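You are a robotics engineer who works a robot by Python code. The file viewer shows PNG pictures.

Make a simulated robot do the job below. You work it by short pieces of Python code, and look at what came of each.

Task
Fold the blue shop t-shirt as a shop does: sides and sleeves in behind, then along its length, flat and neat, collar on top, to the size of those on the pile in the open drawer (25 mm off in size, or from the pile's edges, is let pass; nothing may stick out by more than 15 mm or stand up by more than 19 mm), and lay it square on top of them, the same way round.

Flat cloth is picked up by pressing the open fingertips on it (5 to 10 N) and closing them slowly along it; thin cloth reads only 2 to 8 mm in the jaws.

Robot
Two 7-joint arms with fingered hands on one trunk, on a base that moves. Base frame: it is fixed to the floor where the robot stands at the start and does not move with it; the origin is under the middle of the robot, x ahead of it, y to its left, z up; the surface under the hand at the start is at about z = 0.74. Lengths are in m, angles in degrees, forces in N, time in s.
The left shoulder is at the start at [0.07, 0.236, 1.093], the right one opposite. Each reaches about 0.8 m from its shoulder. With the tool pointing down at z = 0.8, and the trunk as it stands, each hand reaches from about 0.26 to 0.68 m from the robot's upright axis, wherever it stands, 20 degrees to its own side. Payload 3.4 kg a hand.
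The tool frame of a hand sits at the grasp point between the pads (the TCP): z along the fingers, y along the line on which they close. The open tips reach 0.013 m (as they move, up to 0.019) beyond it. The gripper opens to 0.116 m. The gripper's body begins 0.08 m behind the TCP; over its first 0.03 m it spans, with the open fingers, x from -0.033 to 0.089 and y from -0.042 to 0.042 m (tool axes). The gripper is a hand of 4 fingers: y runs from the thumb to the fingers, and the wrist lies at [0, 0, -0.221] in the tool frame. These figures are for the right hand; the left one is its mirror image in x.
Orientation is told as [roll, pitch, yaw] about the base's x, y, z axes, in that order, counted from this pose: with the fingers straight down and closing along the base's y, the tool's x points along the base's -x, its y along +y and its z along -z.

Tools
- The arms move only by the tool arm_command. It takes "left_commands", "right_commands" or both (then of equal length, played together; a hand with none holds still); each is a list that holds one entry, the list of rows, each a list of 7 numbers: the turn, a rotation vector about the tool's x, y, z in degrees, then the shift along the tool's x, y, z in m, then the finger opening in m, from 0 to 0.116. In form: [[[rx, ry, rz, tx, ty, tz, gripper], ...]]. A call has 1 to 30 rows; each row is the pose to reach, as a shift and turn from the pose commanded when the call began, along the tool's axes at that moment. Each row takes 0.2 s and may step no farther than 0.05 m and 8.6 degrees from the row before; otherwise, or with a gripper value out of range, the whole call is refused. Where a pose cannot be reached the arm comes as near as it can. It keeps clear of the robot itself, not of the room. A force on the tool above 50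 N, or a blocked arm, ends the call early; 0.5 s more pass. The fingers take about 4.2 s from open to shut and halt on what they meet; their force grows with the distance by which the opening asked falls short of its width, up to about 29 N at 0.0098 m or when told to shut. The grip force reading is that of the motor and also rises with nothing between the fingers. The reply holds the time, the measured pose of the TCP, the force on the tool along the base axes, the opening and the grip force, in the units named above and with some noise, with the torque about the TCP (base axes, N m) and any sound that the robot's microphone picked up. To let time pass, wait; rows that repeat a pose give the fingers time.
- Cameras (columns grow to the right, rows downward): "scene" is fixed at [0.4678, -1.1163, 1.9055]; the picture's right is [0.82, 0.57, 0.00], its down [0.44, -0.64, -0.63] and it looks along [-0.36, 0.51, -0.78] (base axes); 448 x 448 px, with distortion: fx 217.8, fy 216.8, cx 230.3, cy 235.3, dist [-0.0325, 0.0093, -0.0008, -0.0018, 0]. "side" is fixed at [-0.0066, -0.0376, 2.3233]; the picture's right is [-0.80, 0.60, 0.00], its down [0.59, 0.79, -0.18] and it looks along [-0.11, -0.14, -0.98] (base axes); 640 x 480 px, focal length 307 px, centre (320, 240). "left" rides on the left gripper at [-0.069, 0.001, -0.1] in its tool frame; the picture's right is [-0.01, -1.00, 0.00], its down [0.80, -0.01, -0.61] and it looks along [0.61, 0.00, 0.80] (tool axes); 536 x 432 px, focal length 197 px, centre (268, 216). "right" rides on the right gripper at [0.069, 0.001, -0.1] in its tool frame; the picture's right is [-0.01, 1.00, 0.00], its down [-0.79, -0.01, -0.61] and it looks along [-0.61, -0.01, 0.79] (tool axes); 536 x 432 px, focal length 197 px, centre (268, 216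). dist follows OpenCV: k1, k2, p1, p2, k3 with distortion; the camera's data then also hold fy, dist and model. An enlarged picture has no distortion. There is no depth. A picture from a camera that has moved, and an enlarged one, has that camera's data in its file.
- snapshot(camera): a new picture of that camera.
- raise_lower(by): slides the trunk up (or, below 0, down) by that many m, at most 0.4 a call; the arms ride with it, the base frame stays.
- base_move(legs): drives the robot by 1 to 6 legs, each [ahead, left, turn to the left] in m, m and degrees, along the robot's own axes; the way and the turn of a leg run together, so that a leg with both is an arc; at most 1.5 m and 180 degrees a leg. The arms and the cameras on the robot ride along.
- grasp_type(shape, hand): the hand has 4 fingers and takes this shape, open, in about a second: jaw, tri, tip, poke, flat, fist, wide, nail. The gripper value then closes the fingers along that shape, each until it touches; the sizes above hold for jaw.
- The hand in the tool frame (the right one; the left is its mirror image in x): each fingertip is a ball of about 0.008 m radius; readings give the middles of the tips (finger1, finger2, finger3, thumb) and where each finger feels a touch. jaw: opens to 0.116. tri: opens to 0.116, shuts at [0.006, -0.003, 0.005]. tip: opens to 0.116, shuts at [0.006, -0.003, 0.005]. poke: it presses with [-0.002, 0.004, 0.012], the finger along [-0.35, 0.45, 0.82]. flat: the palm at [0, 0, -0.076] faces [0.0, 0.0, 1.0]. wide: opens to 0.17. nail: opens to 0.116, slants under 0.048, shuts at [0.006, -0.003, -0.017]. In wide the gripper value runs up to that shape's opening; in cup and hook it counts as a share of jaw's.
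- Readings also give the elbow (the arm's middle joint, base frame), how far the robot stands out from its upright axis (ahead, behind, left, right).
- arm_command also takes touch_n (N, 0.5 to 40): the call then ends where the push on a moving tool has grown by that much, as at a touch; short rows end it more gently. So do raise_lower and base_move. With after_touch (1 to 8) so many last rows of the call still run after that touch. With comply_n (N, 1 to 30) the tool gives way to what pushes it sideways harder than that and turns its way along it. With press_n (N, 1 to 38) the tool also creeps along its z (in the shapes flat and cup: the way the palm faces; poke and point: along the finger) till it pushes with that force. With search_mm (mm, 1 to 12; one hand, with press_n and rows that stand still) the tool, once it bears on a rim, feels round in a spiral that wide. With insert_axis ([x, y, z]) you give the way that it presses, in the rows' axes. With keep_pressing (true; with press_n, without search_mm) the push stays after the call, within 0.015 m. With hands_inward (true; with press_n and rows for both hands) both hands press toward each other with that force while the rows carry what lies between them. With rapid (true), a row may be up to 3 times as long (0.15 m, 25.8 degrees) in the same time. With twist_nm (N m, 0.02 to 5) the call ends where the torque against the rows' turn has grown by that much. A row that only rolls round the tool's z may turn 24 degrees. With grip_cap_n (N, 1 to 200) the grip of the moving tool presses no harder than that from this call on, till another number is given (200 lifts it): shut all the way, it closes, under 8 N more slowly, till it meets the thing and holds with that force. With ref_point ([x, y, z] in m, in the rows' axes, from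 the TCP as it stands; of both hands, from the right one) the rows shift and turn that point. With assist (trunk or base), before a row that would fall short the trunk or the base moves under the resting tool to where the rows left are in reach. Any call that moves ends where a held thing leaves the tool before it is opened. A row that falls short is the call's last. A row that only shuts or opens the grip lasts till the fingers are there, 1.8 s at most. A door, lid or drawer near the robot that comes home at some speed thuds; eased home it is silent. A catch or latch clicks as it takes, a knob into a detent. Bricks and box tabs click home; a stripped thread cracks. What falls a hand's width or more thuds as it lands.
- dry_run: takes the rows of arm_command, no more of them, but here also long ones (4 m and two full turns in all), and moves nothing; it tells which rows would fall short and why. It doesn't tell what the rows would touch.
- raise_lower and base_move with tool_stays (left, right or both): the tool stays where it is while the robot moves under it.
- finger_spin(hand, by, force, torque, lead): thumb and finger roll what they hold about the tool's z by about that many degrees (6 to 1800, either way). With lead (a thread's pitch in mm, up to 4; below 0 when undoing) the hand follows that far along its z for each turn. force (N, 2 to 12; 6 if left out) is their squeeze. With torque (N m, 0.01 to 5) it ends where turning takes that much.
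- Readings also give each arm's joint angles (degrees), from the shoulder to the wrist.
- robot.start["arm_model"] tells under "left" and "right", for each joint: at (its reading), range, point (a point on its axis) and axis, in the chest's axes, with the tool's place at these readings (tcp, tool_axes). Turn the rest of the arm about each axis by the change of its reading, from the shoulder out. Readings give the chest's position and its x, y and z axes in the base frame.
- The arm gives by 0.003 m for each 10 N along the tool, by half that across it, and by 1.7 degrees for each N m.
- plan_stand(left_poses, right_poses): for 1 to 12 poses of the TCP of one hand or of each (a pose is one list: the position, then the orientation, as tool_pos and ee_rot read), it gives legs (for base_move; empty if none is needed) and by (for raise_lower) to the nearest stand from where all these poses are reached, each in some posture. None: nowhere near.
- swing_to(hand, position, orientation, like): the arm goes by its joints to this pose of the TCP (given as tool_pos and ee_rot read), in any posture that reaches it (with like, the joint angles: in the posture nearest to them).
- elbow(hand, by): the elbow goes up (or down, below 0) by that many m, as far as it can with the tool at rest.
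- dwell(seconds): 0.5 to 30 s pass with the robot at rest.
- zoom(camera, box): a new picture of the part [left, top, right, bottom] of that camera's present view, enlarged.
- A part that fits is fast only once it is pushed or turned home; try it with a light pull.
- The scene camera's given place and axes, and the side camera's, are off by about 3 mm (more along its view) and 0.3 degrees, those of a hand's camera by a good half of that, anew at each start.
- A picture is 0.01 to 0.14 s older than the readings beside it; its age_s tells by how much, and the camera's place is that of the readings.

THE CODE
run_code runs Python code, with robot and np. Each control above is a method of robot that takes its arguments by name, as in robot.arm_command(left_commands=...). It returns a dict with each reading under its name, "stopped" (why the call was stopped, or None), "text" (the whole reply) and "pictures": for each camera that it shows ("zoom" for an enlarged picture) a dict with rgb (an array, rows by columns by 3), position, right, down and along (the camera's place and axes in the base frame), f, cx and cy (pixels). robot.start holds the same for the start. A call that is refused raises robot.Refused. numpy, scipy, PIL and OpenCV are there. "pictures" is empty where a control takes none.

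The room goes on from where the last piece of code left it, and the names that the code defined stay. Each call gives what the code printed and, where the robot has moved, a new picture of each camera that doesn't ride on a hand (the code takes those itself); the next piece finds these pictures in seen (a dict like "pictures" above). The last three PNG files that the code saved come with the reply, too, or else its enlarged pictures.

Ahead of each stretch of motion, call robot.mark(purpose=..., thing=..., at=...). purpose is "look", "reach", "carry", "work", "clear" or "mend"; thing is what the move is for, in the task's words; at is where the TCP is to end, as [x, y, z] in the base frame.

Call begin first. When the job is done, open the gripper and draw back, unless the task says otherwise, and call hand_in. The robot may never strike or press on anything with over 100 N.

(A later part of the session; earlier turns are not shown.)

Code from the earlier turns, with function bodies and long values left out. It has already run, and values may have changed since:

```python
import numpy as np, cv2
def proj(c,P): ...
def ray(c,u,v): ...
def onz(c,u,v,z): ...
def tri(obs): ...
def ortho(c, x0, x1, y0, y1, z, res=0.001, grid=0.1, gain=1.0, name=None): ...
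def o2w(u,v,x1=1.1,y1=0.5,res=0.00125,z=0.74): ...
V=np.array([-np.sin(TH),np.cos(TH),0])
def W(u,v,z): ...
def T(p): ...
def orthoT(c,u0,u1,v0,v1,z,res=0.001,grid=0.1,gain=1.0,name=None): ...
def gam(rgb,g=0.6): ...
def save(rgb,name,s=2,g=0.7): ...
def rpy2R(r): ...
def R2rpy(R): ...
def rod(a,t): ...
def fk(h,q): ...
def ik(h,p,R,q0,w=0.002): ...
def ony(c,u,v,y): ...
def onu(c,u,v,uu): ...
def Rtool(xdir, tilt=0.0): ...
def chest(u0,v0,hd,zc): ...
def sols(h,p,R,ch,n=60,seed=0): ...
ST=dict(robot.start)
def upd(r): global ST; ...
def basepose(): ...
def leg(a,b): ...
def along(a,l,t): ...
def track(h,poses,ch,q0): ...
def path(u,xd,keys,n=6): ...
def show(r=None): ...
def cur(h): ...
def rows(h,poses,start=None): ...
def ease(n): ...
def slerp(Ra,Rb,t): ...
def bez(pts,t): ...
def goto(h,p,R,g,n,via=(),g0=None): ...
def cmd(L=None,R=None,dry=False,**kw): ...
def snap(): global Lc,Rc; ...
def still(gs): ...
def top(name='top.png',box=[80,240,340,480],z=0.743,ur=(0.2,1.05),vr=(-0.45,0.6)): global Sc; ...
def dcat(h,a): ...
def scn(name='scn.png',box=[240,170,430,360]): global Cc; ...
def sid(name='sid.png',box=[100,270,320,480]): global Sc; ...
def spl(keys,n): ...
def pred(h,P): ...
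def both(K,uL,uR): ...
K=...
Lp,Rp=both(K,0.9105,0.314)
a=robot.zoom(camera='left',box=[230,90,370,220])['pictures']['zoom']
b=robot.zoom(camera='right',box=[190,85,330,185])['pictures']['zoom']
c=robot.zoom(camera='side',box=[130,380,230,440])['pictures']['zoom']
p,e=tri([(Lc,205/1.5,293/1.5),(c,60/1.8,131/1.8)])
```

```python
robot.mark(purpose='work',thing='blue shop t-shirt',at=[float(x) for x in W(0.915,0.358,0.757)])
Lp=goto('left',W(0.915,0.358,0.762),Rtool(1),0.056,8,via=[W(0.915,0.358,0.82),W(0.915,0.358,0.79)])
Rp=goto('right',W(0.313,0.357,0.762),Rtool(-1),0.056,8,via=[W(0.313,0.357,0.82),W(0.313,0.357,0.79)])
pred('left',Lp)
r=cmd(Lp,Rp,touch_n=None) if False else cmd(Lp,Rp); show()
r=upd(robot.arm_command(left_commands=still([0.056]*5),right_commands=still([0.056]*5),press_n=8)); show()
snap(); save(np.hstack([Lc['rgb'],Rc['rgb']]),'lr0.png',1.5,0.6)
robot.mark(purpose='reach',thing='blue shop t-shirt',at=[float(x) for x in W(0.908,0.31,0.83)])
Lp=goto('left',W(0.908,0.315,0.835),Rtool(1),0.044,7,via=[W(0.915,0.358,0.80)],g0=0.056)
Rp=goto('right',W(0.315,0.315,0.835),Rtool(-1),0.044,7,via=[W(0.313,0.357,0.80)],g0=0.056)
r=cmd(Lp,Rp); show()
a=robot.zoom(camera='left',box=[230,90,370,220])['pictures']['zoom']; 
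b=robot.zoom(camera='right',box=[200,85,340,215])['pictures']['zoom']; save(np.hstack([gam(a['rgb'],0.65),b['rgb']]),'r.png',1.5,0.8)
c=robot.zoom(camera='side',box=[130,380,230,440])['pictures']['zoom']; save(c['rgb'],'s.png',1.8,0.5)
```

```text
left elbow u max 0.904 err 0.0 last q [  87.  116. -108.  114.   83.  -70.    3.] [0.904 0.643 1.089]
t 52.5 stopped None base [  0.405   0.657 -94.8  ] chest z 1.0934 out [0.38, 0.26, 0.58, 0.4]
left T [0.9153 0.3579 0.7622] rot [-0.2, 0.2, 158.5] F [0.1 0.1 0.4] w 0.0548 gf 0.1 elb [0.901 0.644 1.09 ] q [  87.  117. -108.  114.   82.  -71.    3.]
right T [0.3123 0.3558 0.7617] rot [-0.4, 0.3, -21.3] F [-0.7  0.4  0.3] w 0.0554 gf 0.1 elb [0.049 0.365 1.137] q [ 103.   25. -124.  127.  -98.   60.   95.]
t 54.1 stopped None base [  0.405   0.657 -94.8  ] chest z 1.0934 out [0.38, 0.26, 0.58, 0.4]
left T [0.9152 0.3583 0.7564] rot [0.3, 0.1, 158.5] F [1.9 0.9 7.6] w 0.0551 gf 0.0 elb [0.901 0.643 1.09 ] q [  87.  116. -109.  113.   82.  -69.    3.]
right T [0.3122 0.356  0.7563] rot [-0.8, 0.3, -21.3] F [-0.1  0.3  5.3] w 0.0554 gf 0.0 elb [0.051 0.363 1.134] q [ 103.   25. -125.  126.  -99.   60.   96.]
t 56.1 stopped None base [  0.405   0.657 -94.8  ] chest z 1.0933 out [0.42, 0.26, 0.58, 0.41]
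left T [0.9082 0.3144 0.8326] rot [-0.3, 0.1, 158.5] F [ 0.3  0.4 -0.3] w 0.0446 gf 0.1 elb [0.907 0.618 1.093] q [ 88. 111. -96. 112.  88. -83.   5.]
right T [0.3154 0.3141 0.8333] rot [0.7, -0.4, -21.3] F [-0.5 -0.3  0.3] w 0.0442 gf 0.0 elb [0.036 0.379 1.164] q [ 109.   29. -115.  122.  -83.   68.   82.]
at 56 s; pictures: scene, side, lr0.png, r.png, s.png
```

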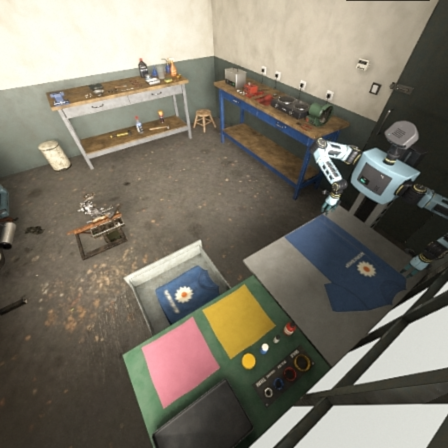

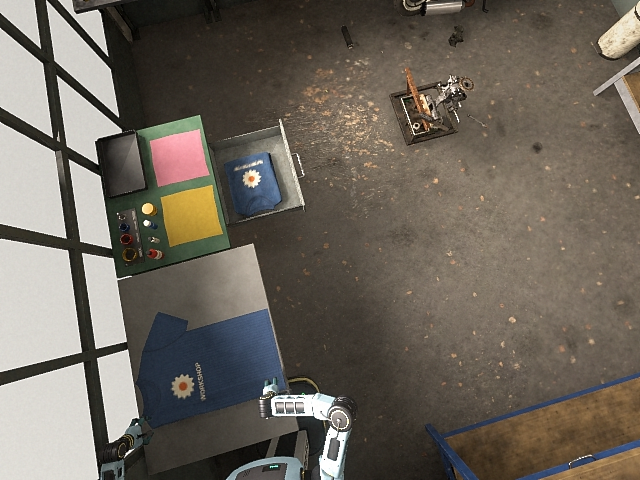

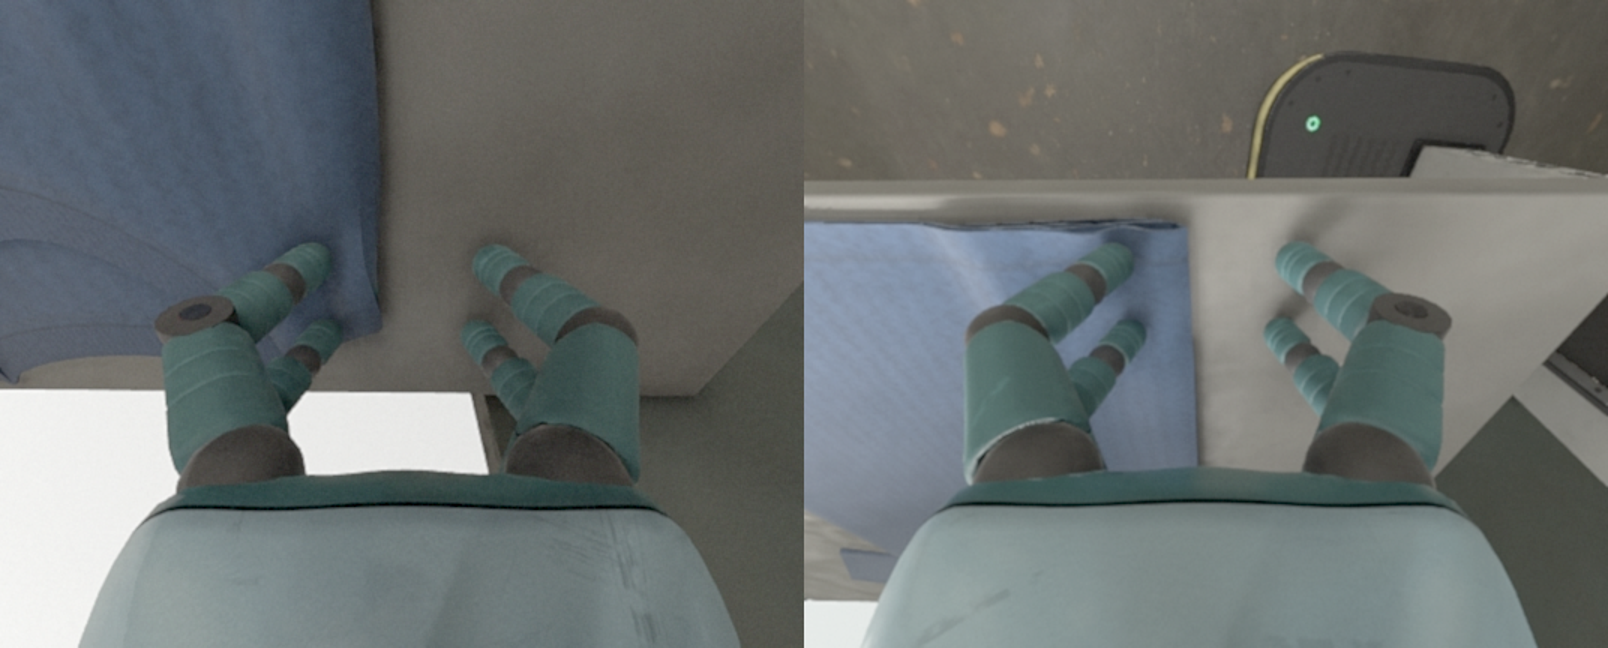

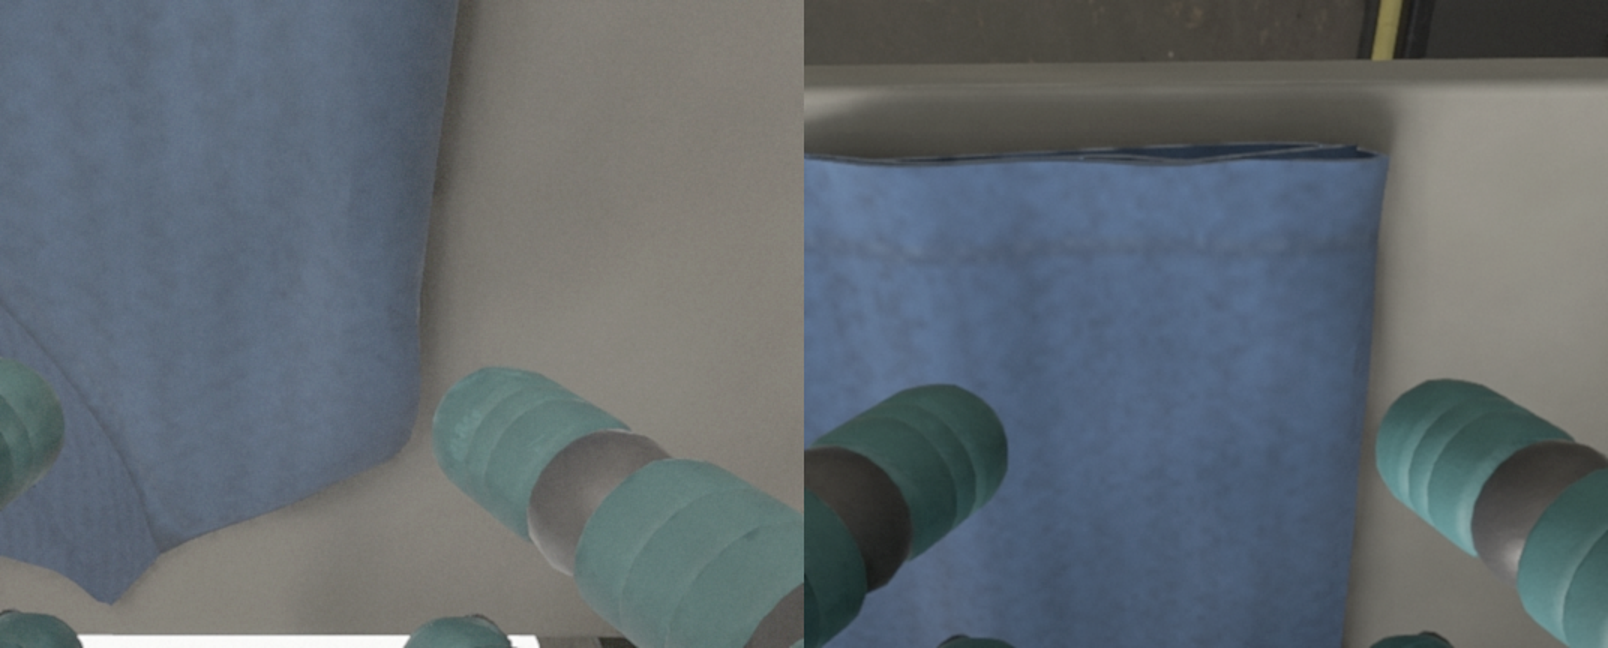

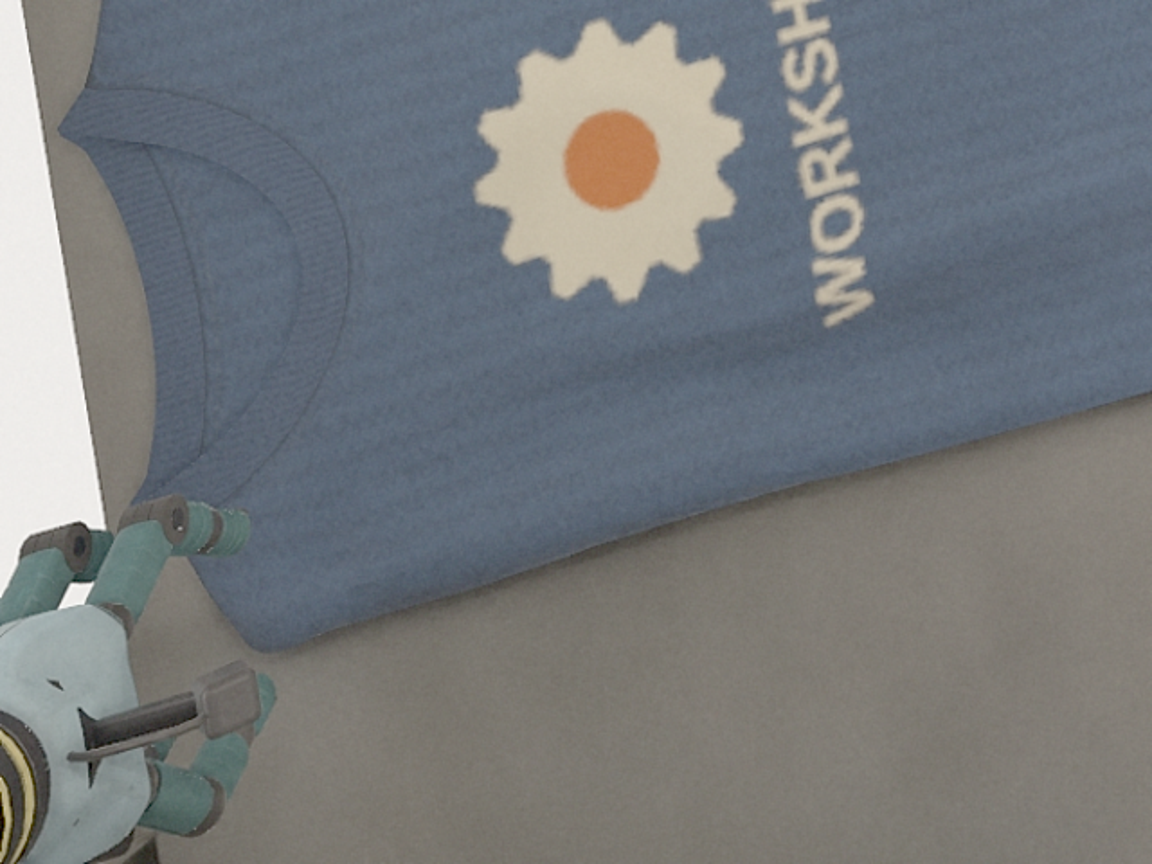

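```python
top()
robot.mark(purpose='reach',thing='blue shop t-shirt',at=[float(x) for x in W(0.91,0.076,0.757)])
r=upd(robot.base_move(legs=[leg(basepose(),[0.405,0.565,-95])])); show()
Lp=goto('left',W(0.909,0.076,0.76),Rtool(1),0.052,12,via=[W(0.909,0.09,0.84),W(0.909,0.076,0.80)],g0=0.044)
Rp=goto('right',W(0.316,0.076,0.76),Rtool(-1),0.052,12,via=[W(0.316,0.09,0.84),W(0.316,0.076,0.80)],g0=0.044)
pred('left',Lp)
kk=[(0.10,0.755,0,0),(0.2,0.87,-10,0),(0.335,0.985,-20,0),(0.2,0.87,-23,0),(0.088,0.767,-25,0)]
L2,R2=both(kk,0.91,0.314); print(cmd(L2,R2,dry=True)['text'])
L2,R2=both(spl(kk,30),0.91,0.314); pred('left',Lp+L2); pred('right',Rp+R2)
```

```text
t 57.9 stopped None base [  0.408   0.567 -95.1  ] chest z 1.0934 out [0.42, 0.26, 0.58, 0.41]
left T [0.907  0.2228 0.8331] rot [-0.3, 0.1, 158.3] F [ 0.   0.2 -0.1] w 0.0446 gf 0.1 elb [0.906 0.525 1.093] q [ 88. 111. -95. 112.  88. -83.   5.]
right T [0.3139 0.2241 0.8335] rot [0.4, 0.0, -21.5] F [ 0.4 -0.5  0.1] w 0.0442 gf 0.1 elb [0.036 0.288 1.165] q [ 109.   29. -115.  122.  -83.   68.   83.]
left elbow u max 0.913 err 0.0 last q [  81.   76. -100.   73.   93.  -72.    2.] [0.889 0.366 1.074]
every row is in reach
left fingertips at the last pose, as now bent (base frame): [[0.853, -0.266, 0.749], [0.888, -0.28, 0.75], [0.908, -0.229, 0.776], [0.874, -0.216, 0.776]]
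right fingertips at the last pose, as now bent (base frame): [[0.318, 0.002, 0.775], [0.353, -0.013, 0.776], [0.333, -0.063, 0.75], [0.299, -0.05, 0.749]]
left elbow u max 0.913 err 0.0 last q [  66.   50.  -67.   34.   72. -105.  -14.] [0.814 0.278 1.025]
right elbow u max 0.171 err 0.0 last q [  85.   -0. -113.   41.  -62.   92.   33.] [0.171 0.248 1.059]
at 58 s; pictures: scene, side, top.png
```

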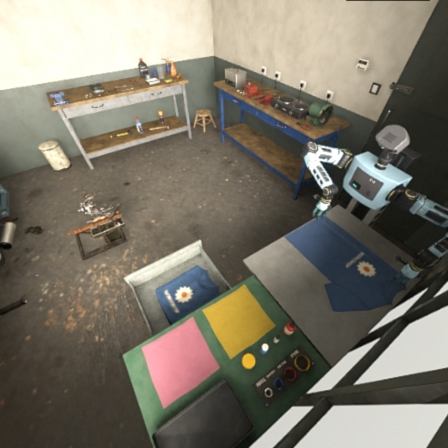

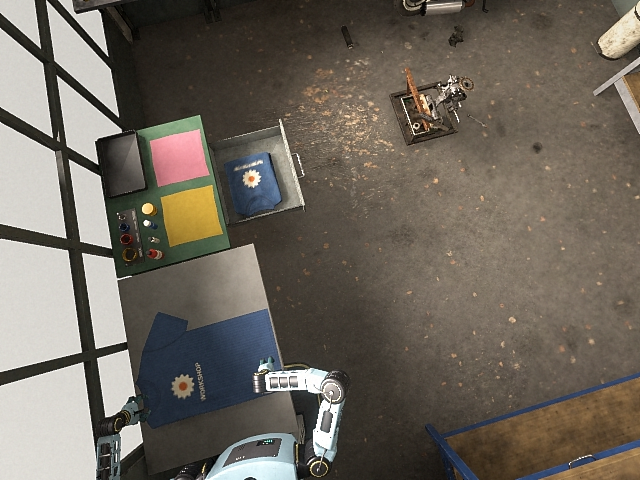

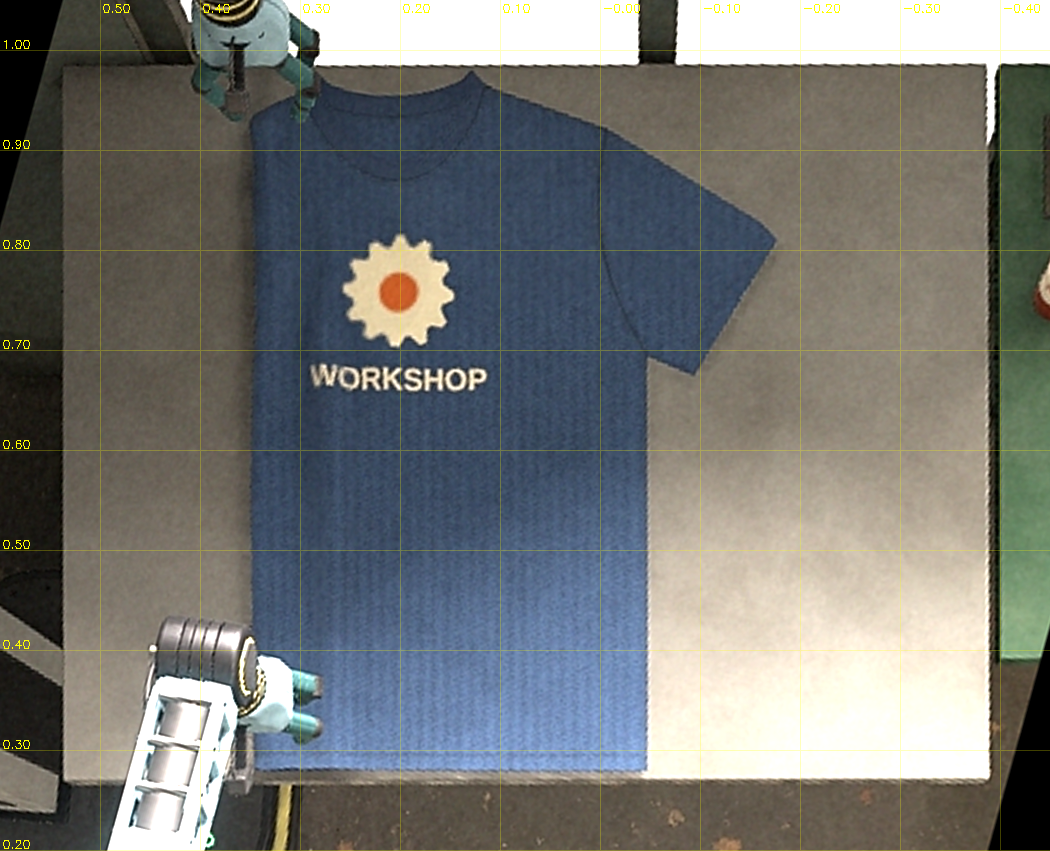

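```python
r=cmd(Lp,Rp); show()
robot.mark(purpose='work',thing='blue shop t-shirt',at=[float(x) for x in W(0.909,0.0995,0.755)])
gs=[0.052]*6+list(np.arange(0.048,0.011,-0.004))+[0.006,0.0,0.0,0.0]
def closerows(h,gs,g0,dirw,frac=0.5,mx=0.0235):
    R=cur(h)[1]; return [[[0,0,0,*[float(x) for x in R.T@(dirw*min(mx,(g0-g)*frac))],float(g)] for g in gs]]
r=upd(robot.arm_command(left_commands=closerows('left',gs,0.052,V),right_commands=closerows('right',gs,0.052,V),press_n=7)); show()
print(ST['left_fingertips'],ST['right_fingertips'])
snap(); save(np.hstack([Lc['rgb'],Rc['rgb']]),'lr.png',1.5,0.6); top();
```

```text
t 61.0 stopped None base [  0.408   0.567 -95.1  ] chest z 1.0933 out [0.57, 0.26, 0.58, 0.36]
left T [0.9092 0.0752 0.7596] rot [0.0, -0.1, 158.8] F [ 0.  -0.1  0.3] w 0.0515 gf 0.1 elb [0.888 0.369 1.073] q [ 78.  77. -96.  74.  92. -72.   2.]
right T [0.3165 0.0753 0.7596] rot [0.2, 0.0, -21.4] F [-0.4  0.4  0.8] w 0.0512 gf 0.0 elb [0.094 0.254 1.098] q [  94.   15. -115.   80.  -82.   67.   57.]
t 65.5 stopped None base [  0.408   0.567 -95.1  ] chest z 1.0934 out [0.53, 0.26, 0.58, 0.36]
left T [0.9089 0.0982 0.7533] rot [0.1, 0.0, 158.8] F [-0.3 -2.   7.3] w 0.0168 gf 28.8 elb [0.895 0.389 1.075] q [ 77.  82. -96.  80.  92. -70.   3.]
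right T [0.3163 0.0983 0.7524] rot [0.1, -0.2, -21.4] F [ 0.2 -1.8  6.6] w 0.0182 gf 29.1 elb [0.085 0.256 1.1  ] q [  94.   17. -116.   86.  -84.   65.   62.]
[[-0.0187, 0.0055, -0.0006], [0.018, 0.0086, 0.0016], [0.0192, -0.0078, 0.0005], [-0.0184, -0.0109, 0.0015]] [[0.0188, 0.0066, 0.0015], [-0.0195, 0.0094, 0.0018], [-0.0193, -0.0099, 0.0022], [0.0177, -0.0121, 0.0009]]
at 66 s; pictures: scene, side, lr.png, top.png
```

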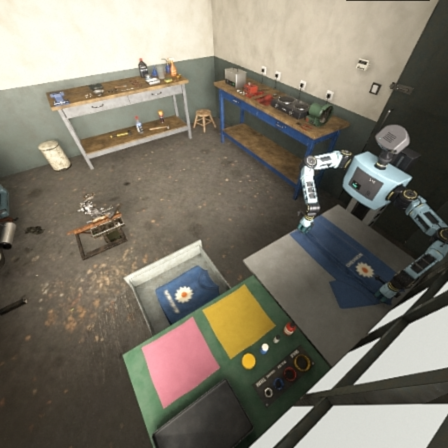

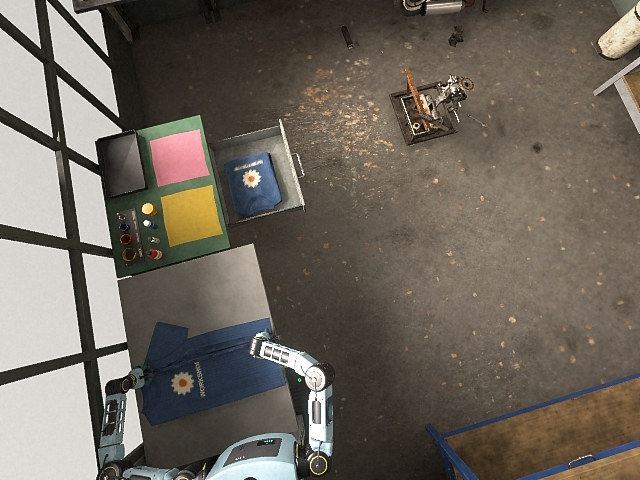

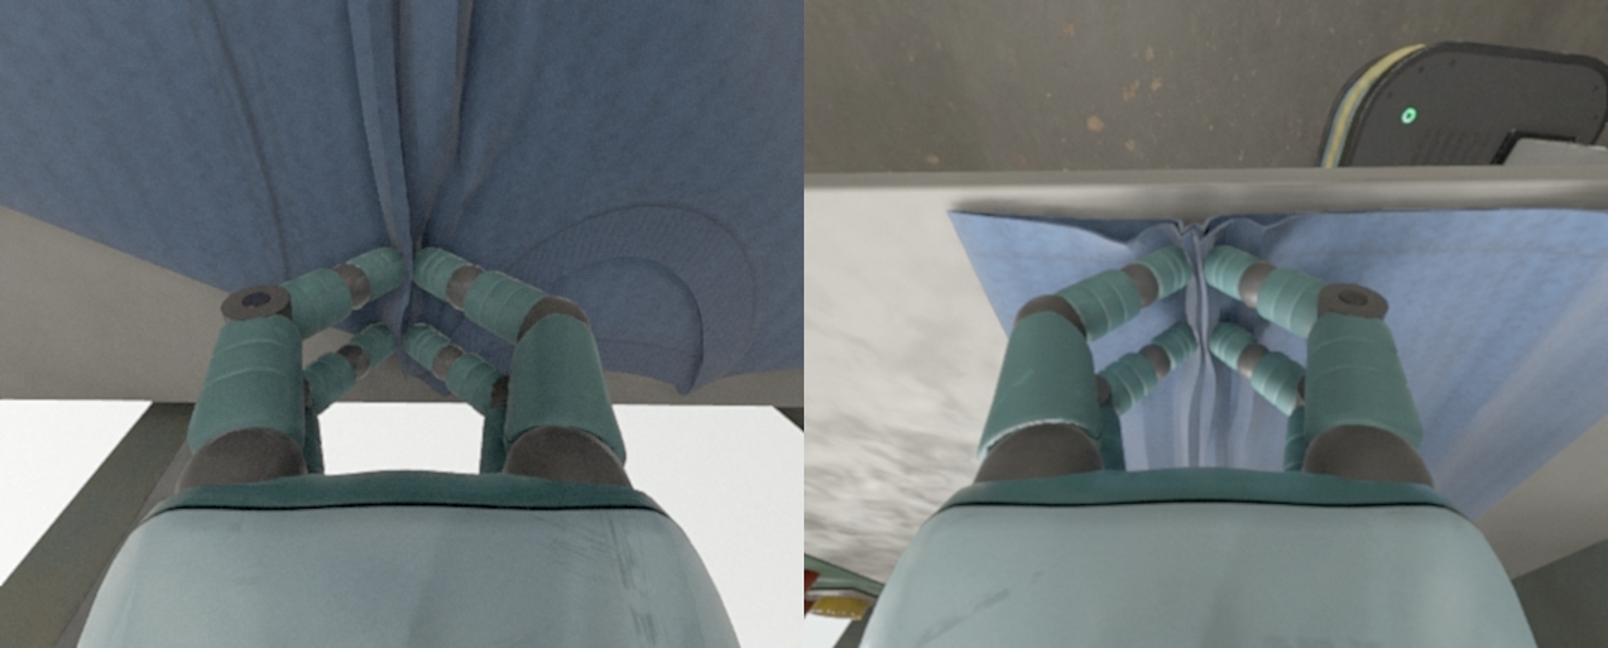

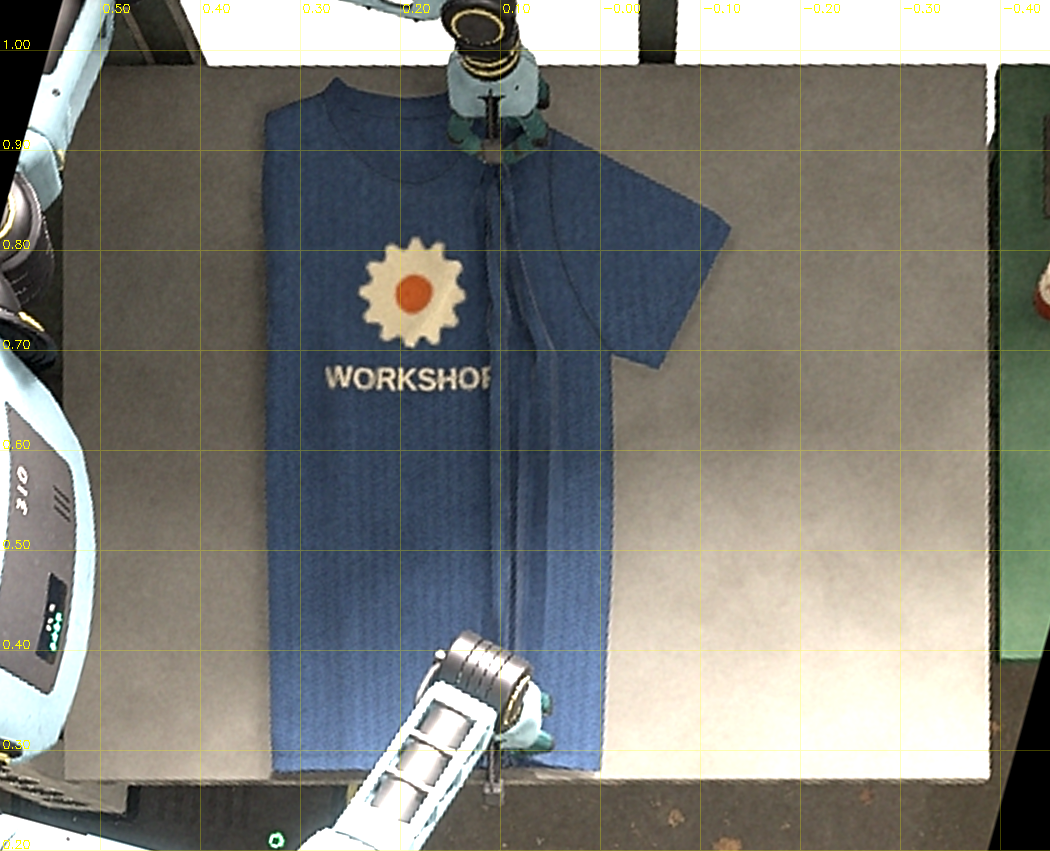

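```python
robot.mark(purpose='work',thing='blue shop t-shirt',at=[float(x) for x in W(0.91,0.322,0.99)])
kk=[(0.0983,0.7535,0,0,0),(0.106,0.785,-2,0,0.001),(0.168,0.855,-7,0,0.001),(0.232,0.915,-11,0,0.0015),(0.285,0.958,-14,0,0.002),(0.322,0.99,-15,0,0.002)]
K=spl(kk,24)
def both2(K,uL,uR,dvL=0,dvR=0):
    return [(W(uL+k[4],k[0]+dvL,k[1]),Rtool(1,k[2]),k[3]) for k in K],[(W(uR-k[4],k[0]+dvR,k[1]),Rtool(-1,k[2]),k[3]) for k in K]
Lp,Rp=both2(K,0.909,0.3163)
print(cmd(Lp,Rp,dry=True)['text']); pred('left',Lp); pred('right',Rp)
```

```text
every row is in reach
left fingertips at the last pose, as now bent (base frame): [[0.947, -0.029, 0.986], [0.981, -0.045, 0.983], [0.987, -0.03, 0.989], [0.954, -0.014, 0.989]]
right fingertips at the last pose, as now bent (base frame): [[0.395, 0.2, 0.988], [0.431, 0.189, 0.988], [0.425, 0.171, 0.983], [0.389, 0.183, 0.983]]
left elbow u max 0.913 err 0.0 last q [  72.  121.  -59.  114.  105. -115.    2.] [0.894 0.563 1.144]
right elbow u max 0.086 err 0.0 last q [120.  35. -95. 126. -48.  88.  83.] [0.016 0.325 1.214]
at 66 s; pictures: scene, side
```

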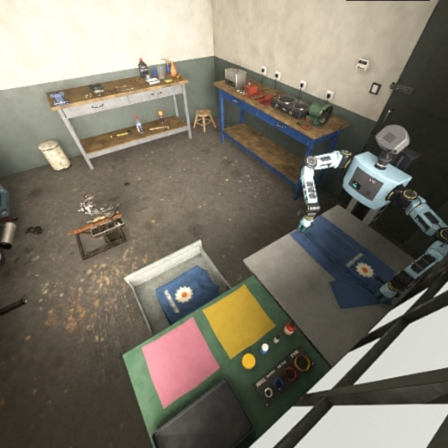

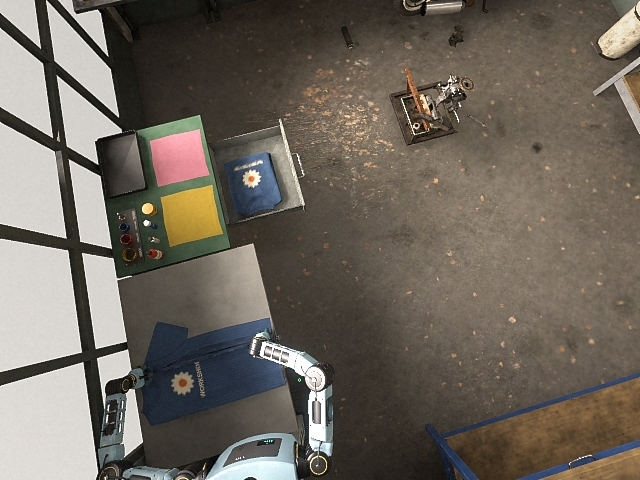

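```python
kk=[(0.0983,0.7535,0,0,0),(0.106,0.785,-1,0,0.001),(0.168,0.855,-4,0,0.001),(0.232,0.915,-6,0,0.0015),(0.285,0.958,-7,0,0.002),(0.322,0.99,-7,0,0.002)]
Lp,Rp=both2(spl(kk,24),0.909,0.3163)
r=cmd(Lp,Rp); show()
snap(); save(np.hstack([Lc['rgb'],Rc['rgb']]),'lr.png',1.5,0.6); scn(); sid()
```

```text
t 70.8 stopped None base [  0.408   0.567 -95.1  ] chest z 1.0926 out [0.35, 0.26, 0.57, 0.43]
left T [0.9115 0.3223 0.9879] rot [-7.1, 0.2, 158.8] F [-0.3  0.1 -0.5] w 0.0158 gf 28.3 elb [0.876 0.595 1.158] q [  70.  129.  -59.  118.  108. -105.   -1.]
right T [0.3148 0.3228 0.9873] rot [6.7, 0.3, -21.3] F [-0.2  0.2  0.1] w 0.0178 gf 29.0 elb [0.012 0.332 1.224] q [124.  36. -94. 132. -52.  84.  88.]
at 72 s; pictures: scene, side, lr.png, scn.png, sid.png
```

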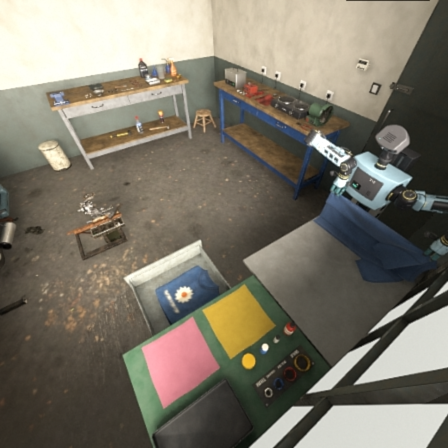

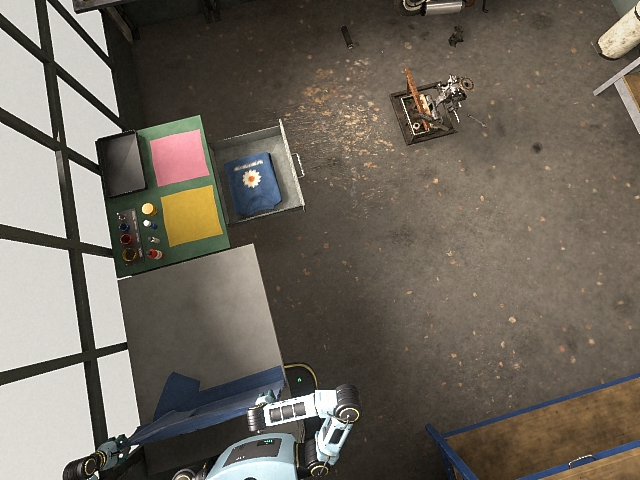

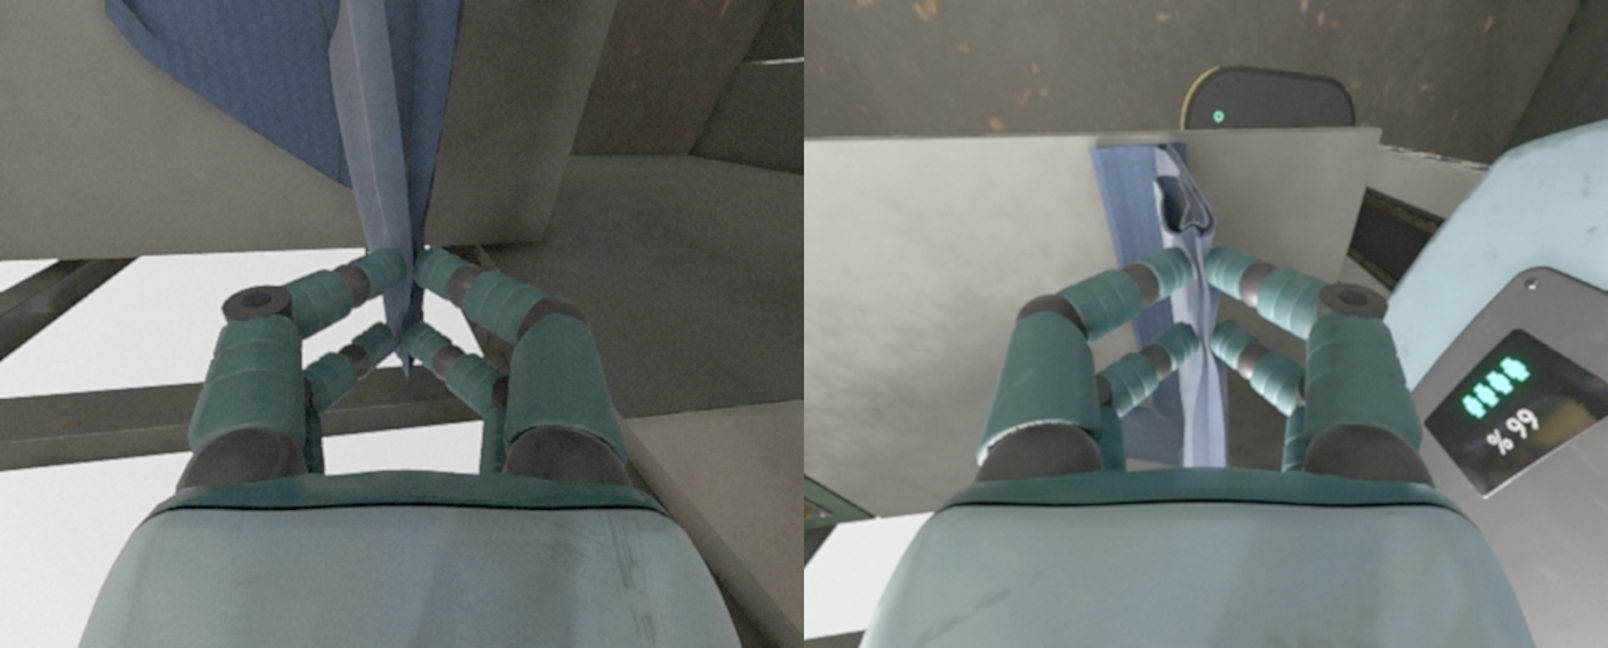

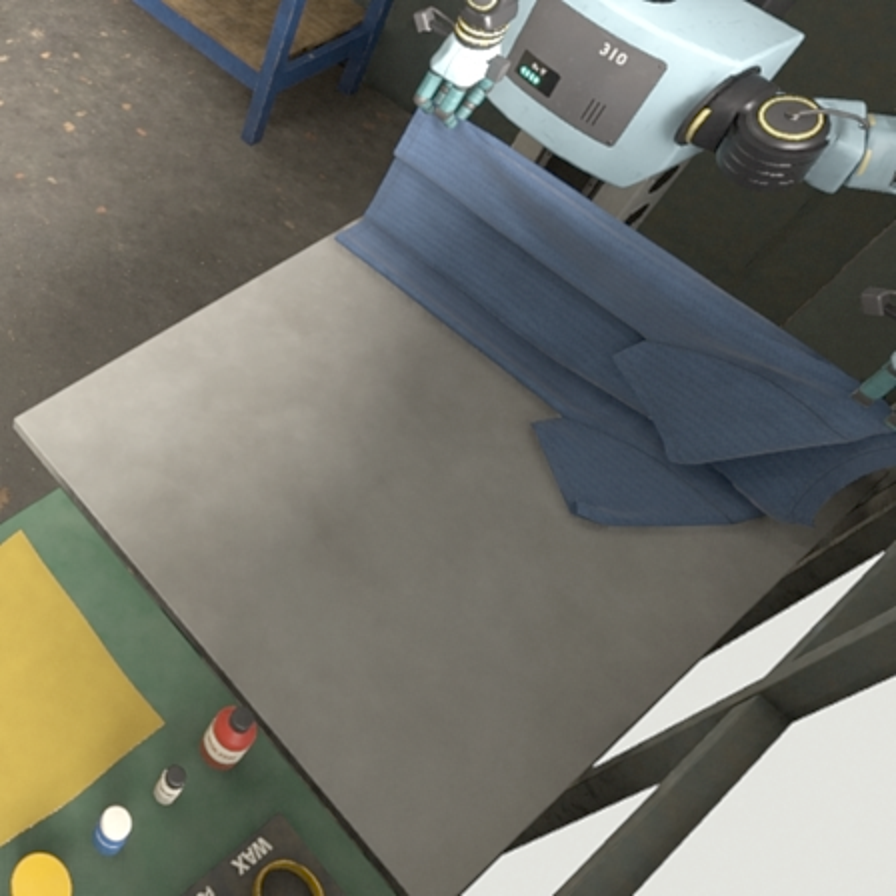

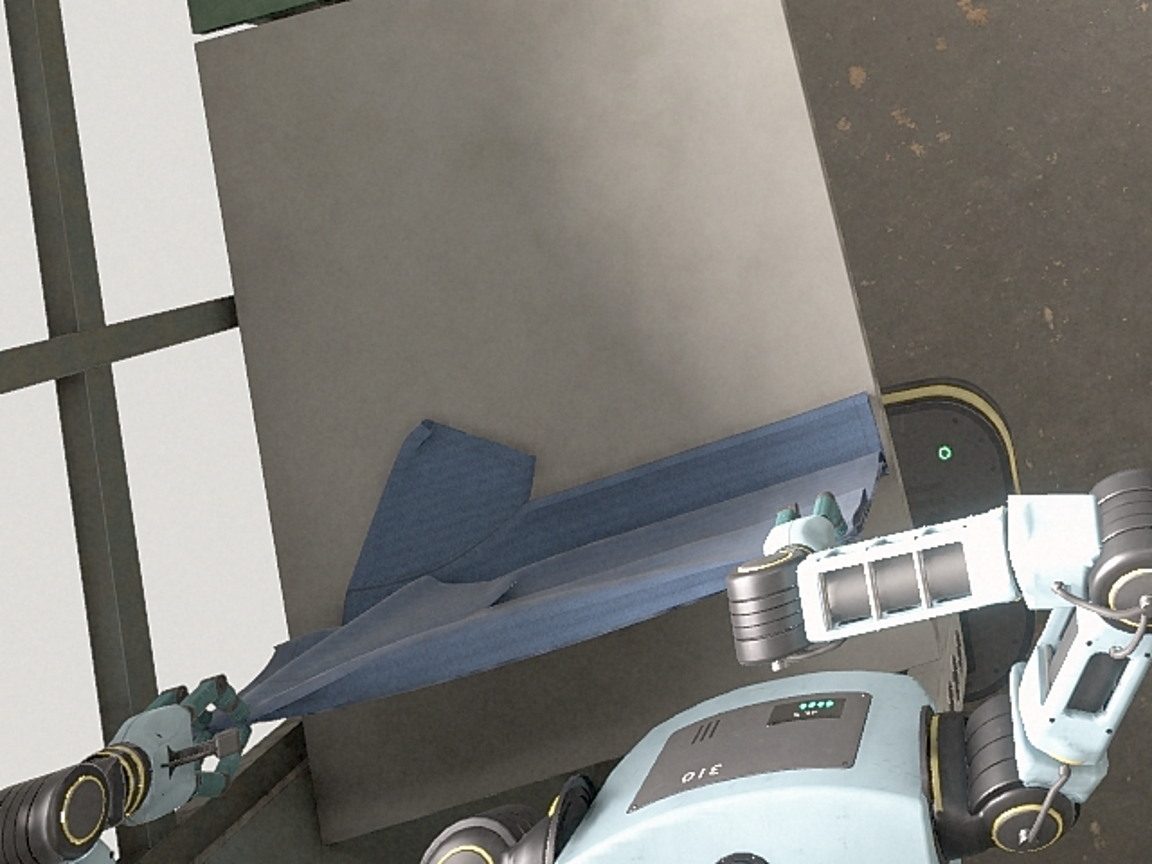

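```python
def tt(nm,pc,ps,sc=2,ss=1.8):
    p,e=tri([(Cc,pc[0]/sc,pc[1]/sc),(Sc,ps[0]/ss,ps[1]/ss)]); print(nm,T(p),np.round(e,4)); return T(p)
tt('tip2',(672,461),(428,576)); tt('low2',(614,356),(515,574)); tt('tip1',(572,510),(427,420)); tt('low1',(532,423),(535,457)); tt('hem1',(335,237),(867,392)); tt('hem2',(394,154),(864,489)); tt('collar',(813,526),(275,648))
a=robot.zoom(camera='right',box=[210,80,300,170])['pictures']['zoom']; save(a['rgb'],'r.png',1.6,0.8)
b=robot.zoom(camera='scene',box=[350,250,430,300])['pictures']['zoom']; save(b['rgb'],'c.png',2.2,0.55)
orthoT(Sc,0.2,1.05,-0.1,0.6,0.744,gain=1.8,name='top.png');
```

```text
tip2 [0.8218 0.2953 0.7428] [0.0019 0.0019]
low2 [0.6874 0.3015 0.8229] [0.0011 0.0011]
tip1 [0.7921 0.1267 0.7381] [0.0002 0.0002]
low1 [0.6796 0.2022 0.7327] [0.0005 0.0005]
hem1 [0.2842 0.2369 0.7359] [0.0022 0.0022]
hem2 [0.285  0.3054 0.8797] [0.0005 0.0005]
collar [0.9738 0.3119 0.7875] [0.001 0.001]
at 72 s; pictures: r.png, c.png, top.png
```

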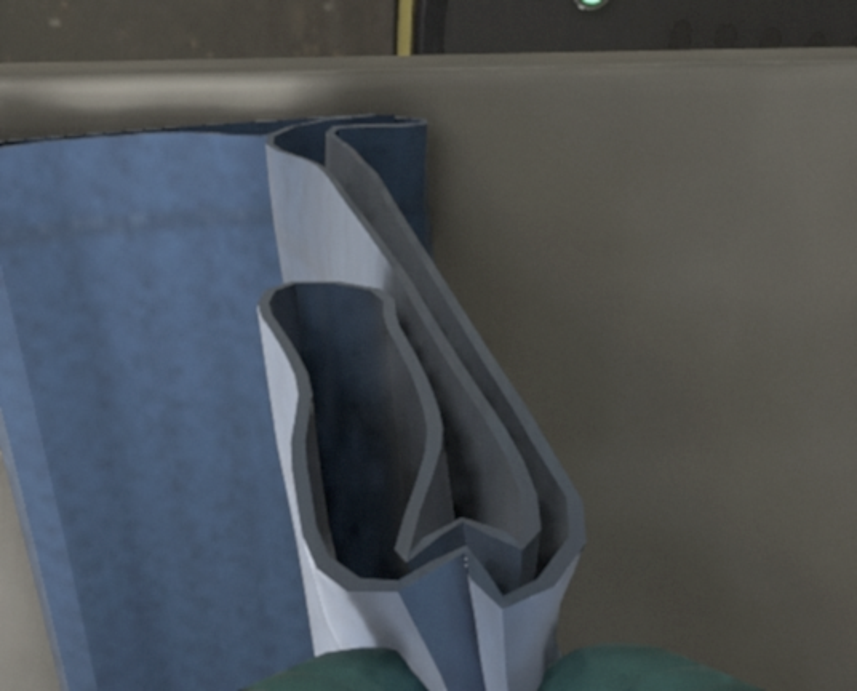

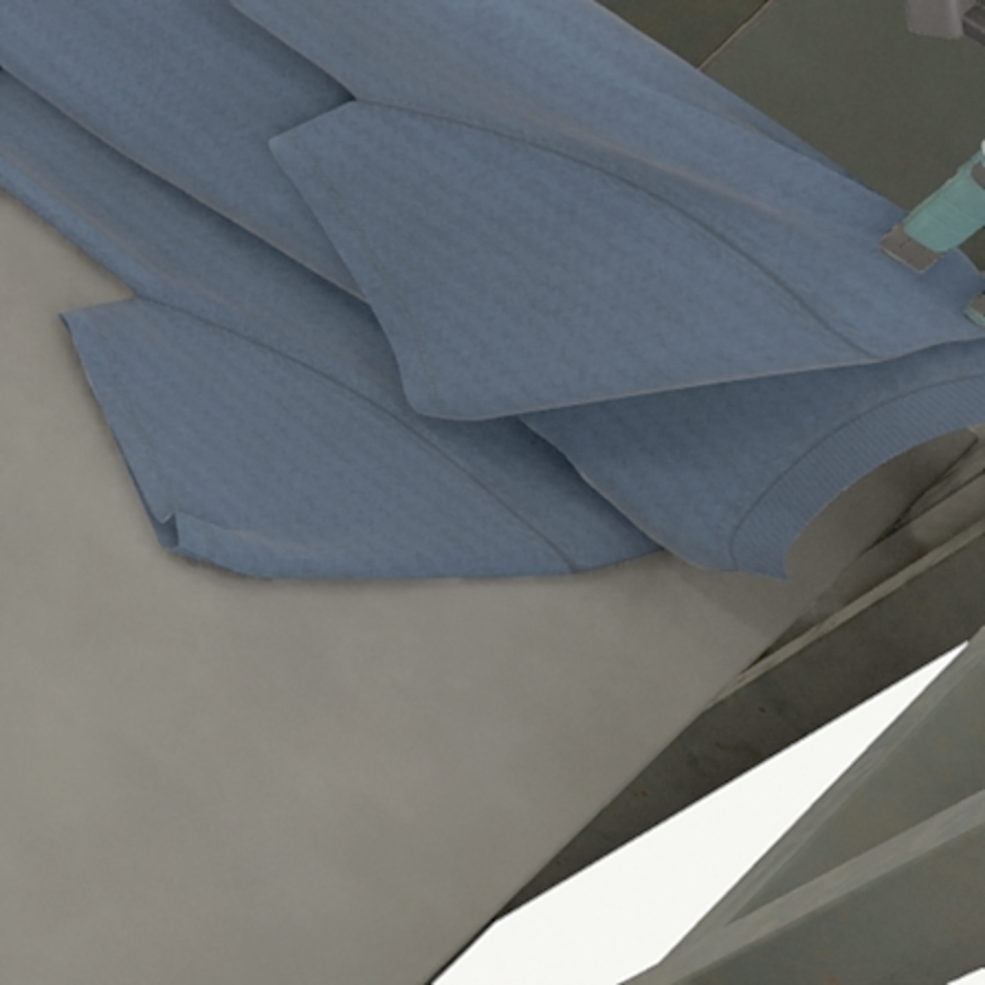

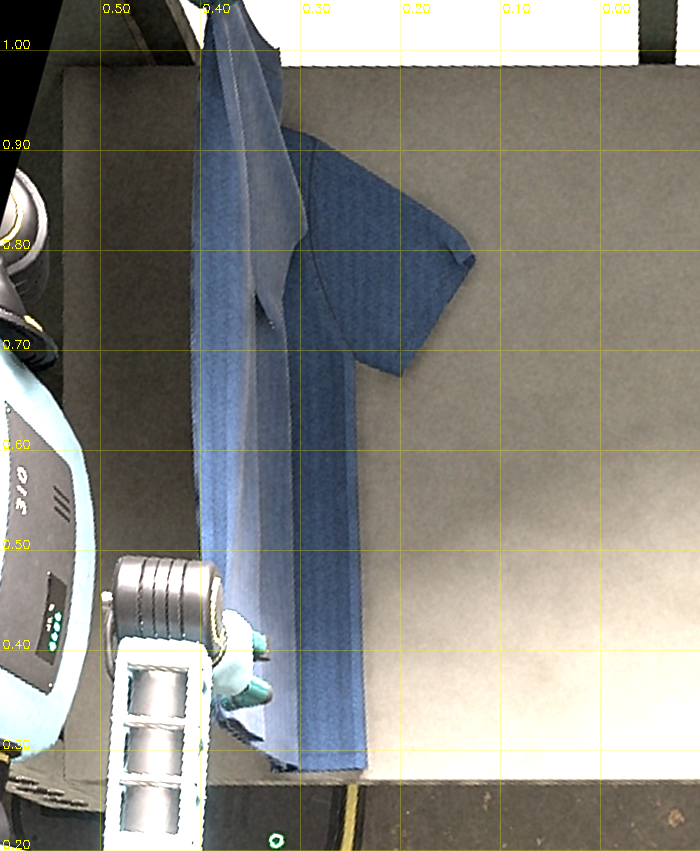

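```python
robot.mark(purpose='work',thing='blue shop t-shirt',at=[float(x) for x in W(0.912,0.074,0.767)])
kk=[(0.3223,0.988,-7,0,0.002),(0.30,0.992,-7,0,0.003),(0.272,0.988,-8,0,0.004),(0.248,0.968,-9,0,0.004),(0.222,0.932,-10,0,0.004)]
Lp,Rp=both2(spl(kk,12),0.909,0.3163)
r=cmd(Lp,Rp); show()
snap(); save(np.hstack([Lc['rgb'],Rc['rgb']]),'lr.png',1.5,0.6); scn(box=[290,180,430,320]); sid()
```

```text
t 75.3 stopped None base [  0.408   0.567 -95.1  ] chest z 1.0934 out [0.44, 0.26, 0.59, 0.41]
left T [0.9126 0.2218 0.9323] rot [-10.1, 0.0, 158.7] F [-0.6 -0.  -0.3] w 0.0158 gf 28.6 elb [0.905 0.49  1.15 ] q [ 50. 108. -49. 103. 103. -99.   4.]
right T [0.3125 0.2221 0.9316] rot [10.1, -0.1, -21.2] F [-0.3  0.2 -0.8] w 0.0175 gf 28.9 elb [0.029 0.298 1.183] q [ 113.   31. -103.  113.  -63.   85.   72.]
at 76 s; pictures: scene, side, lr.png, scn.png, sid.png
```

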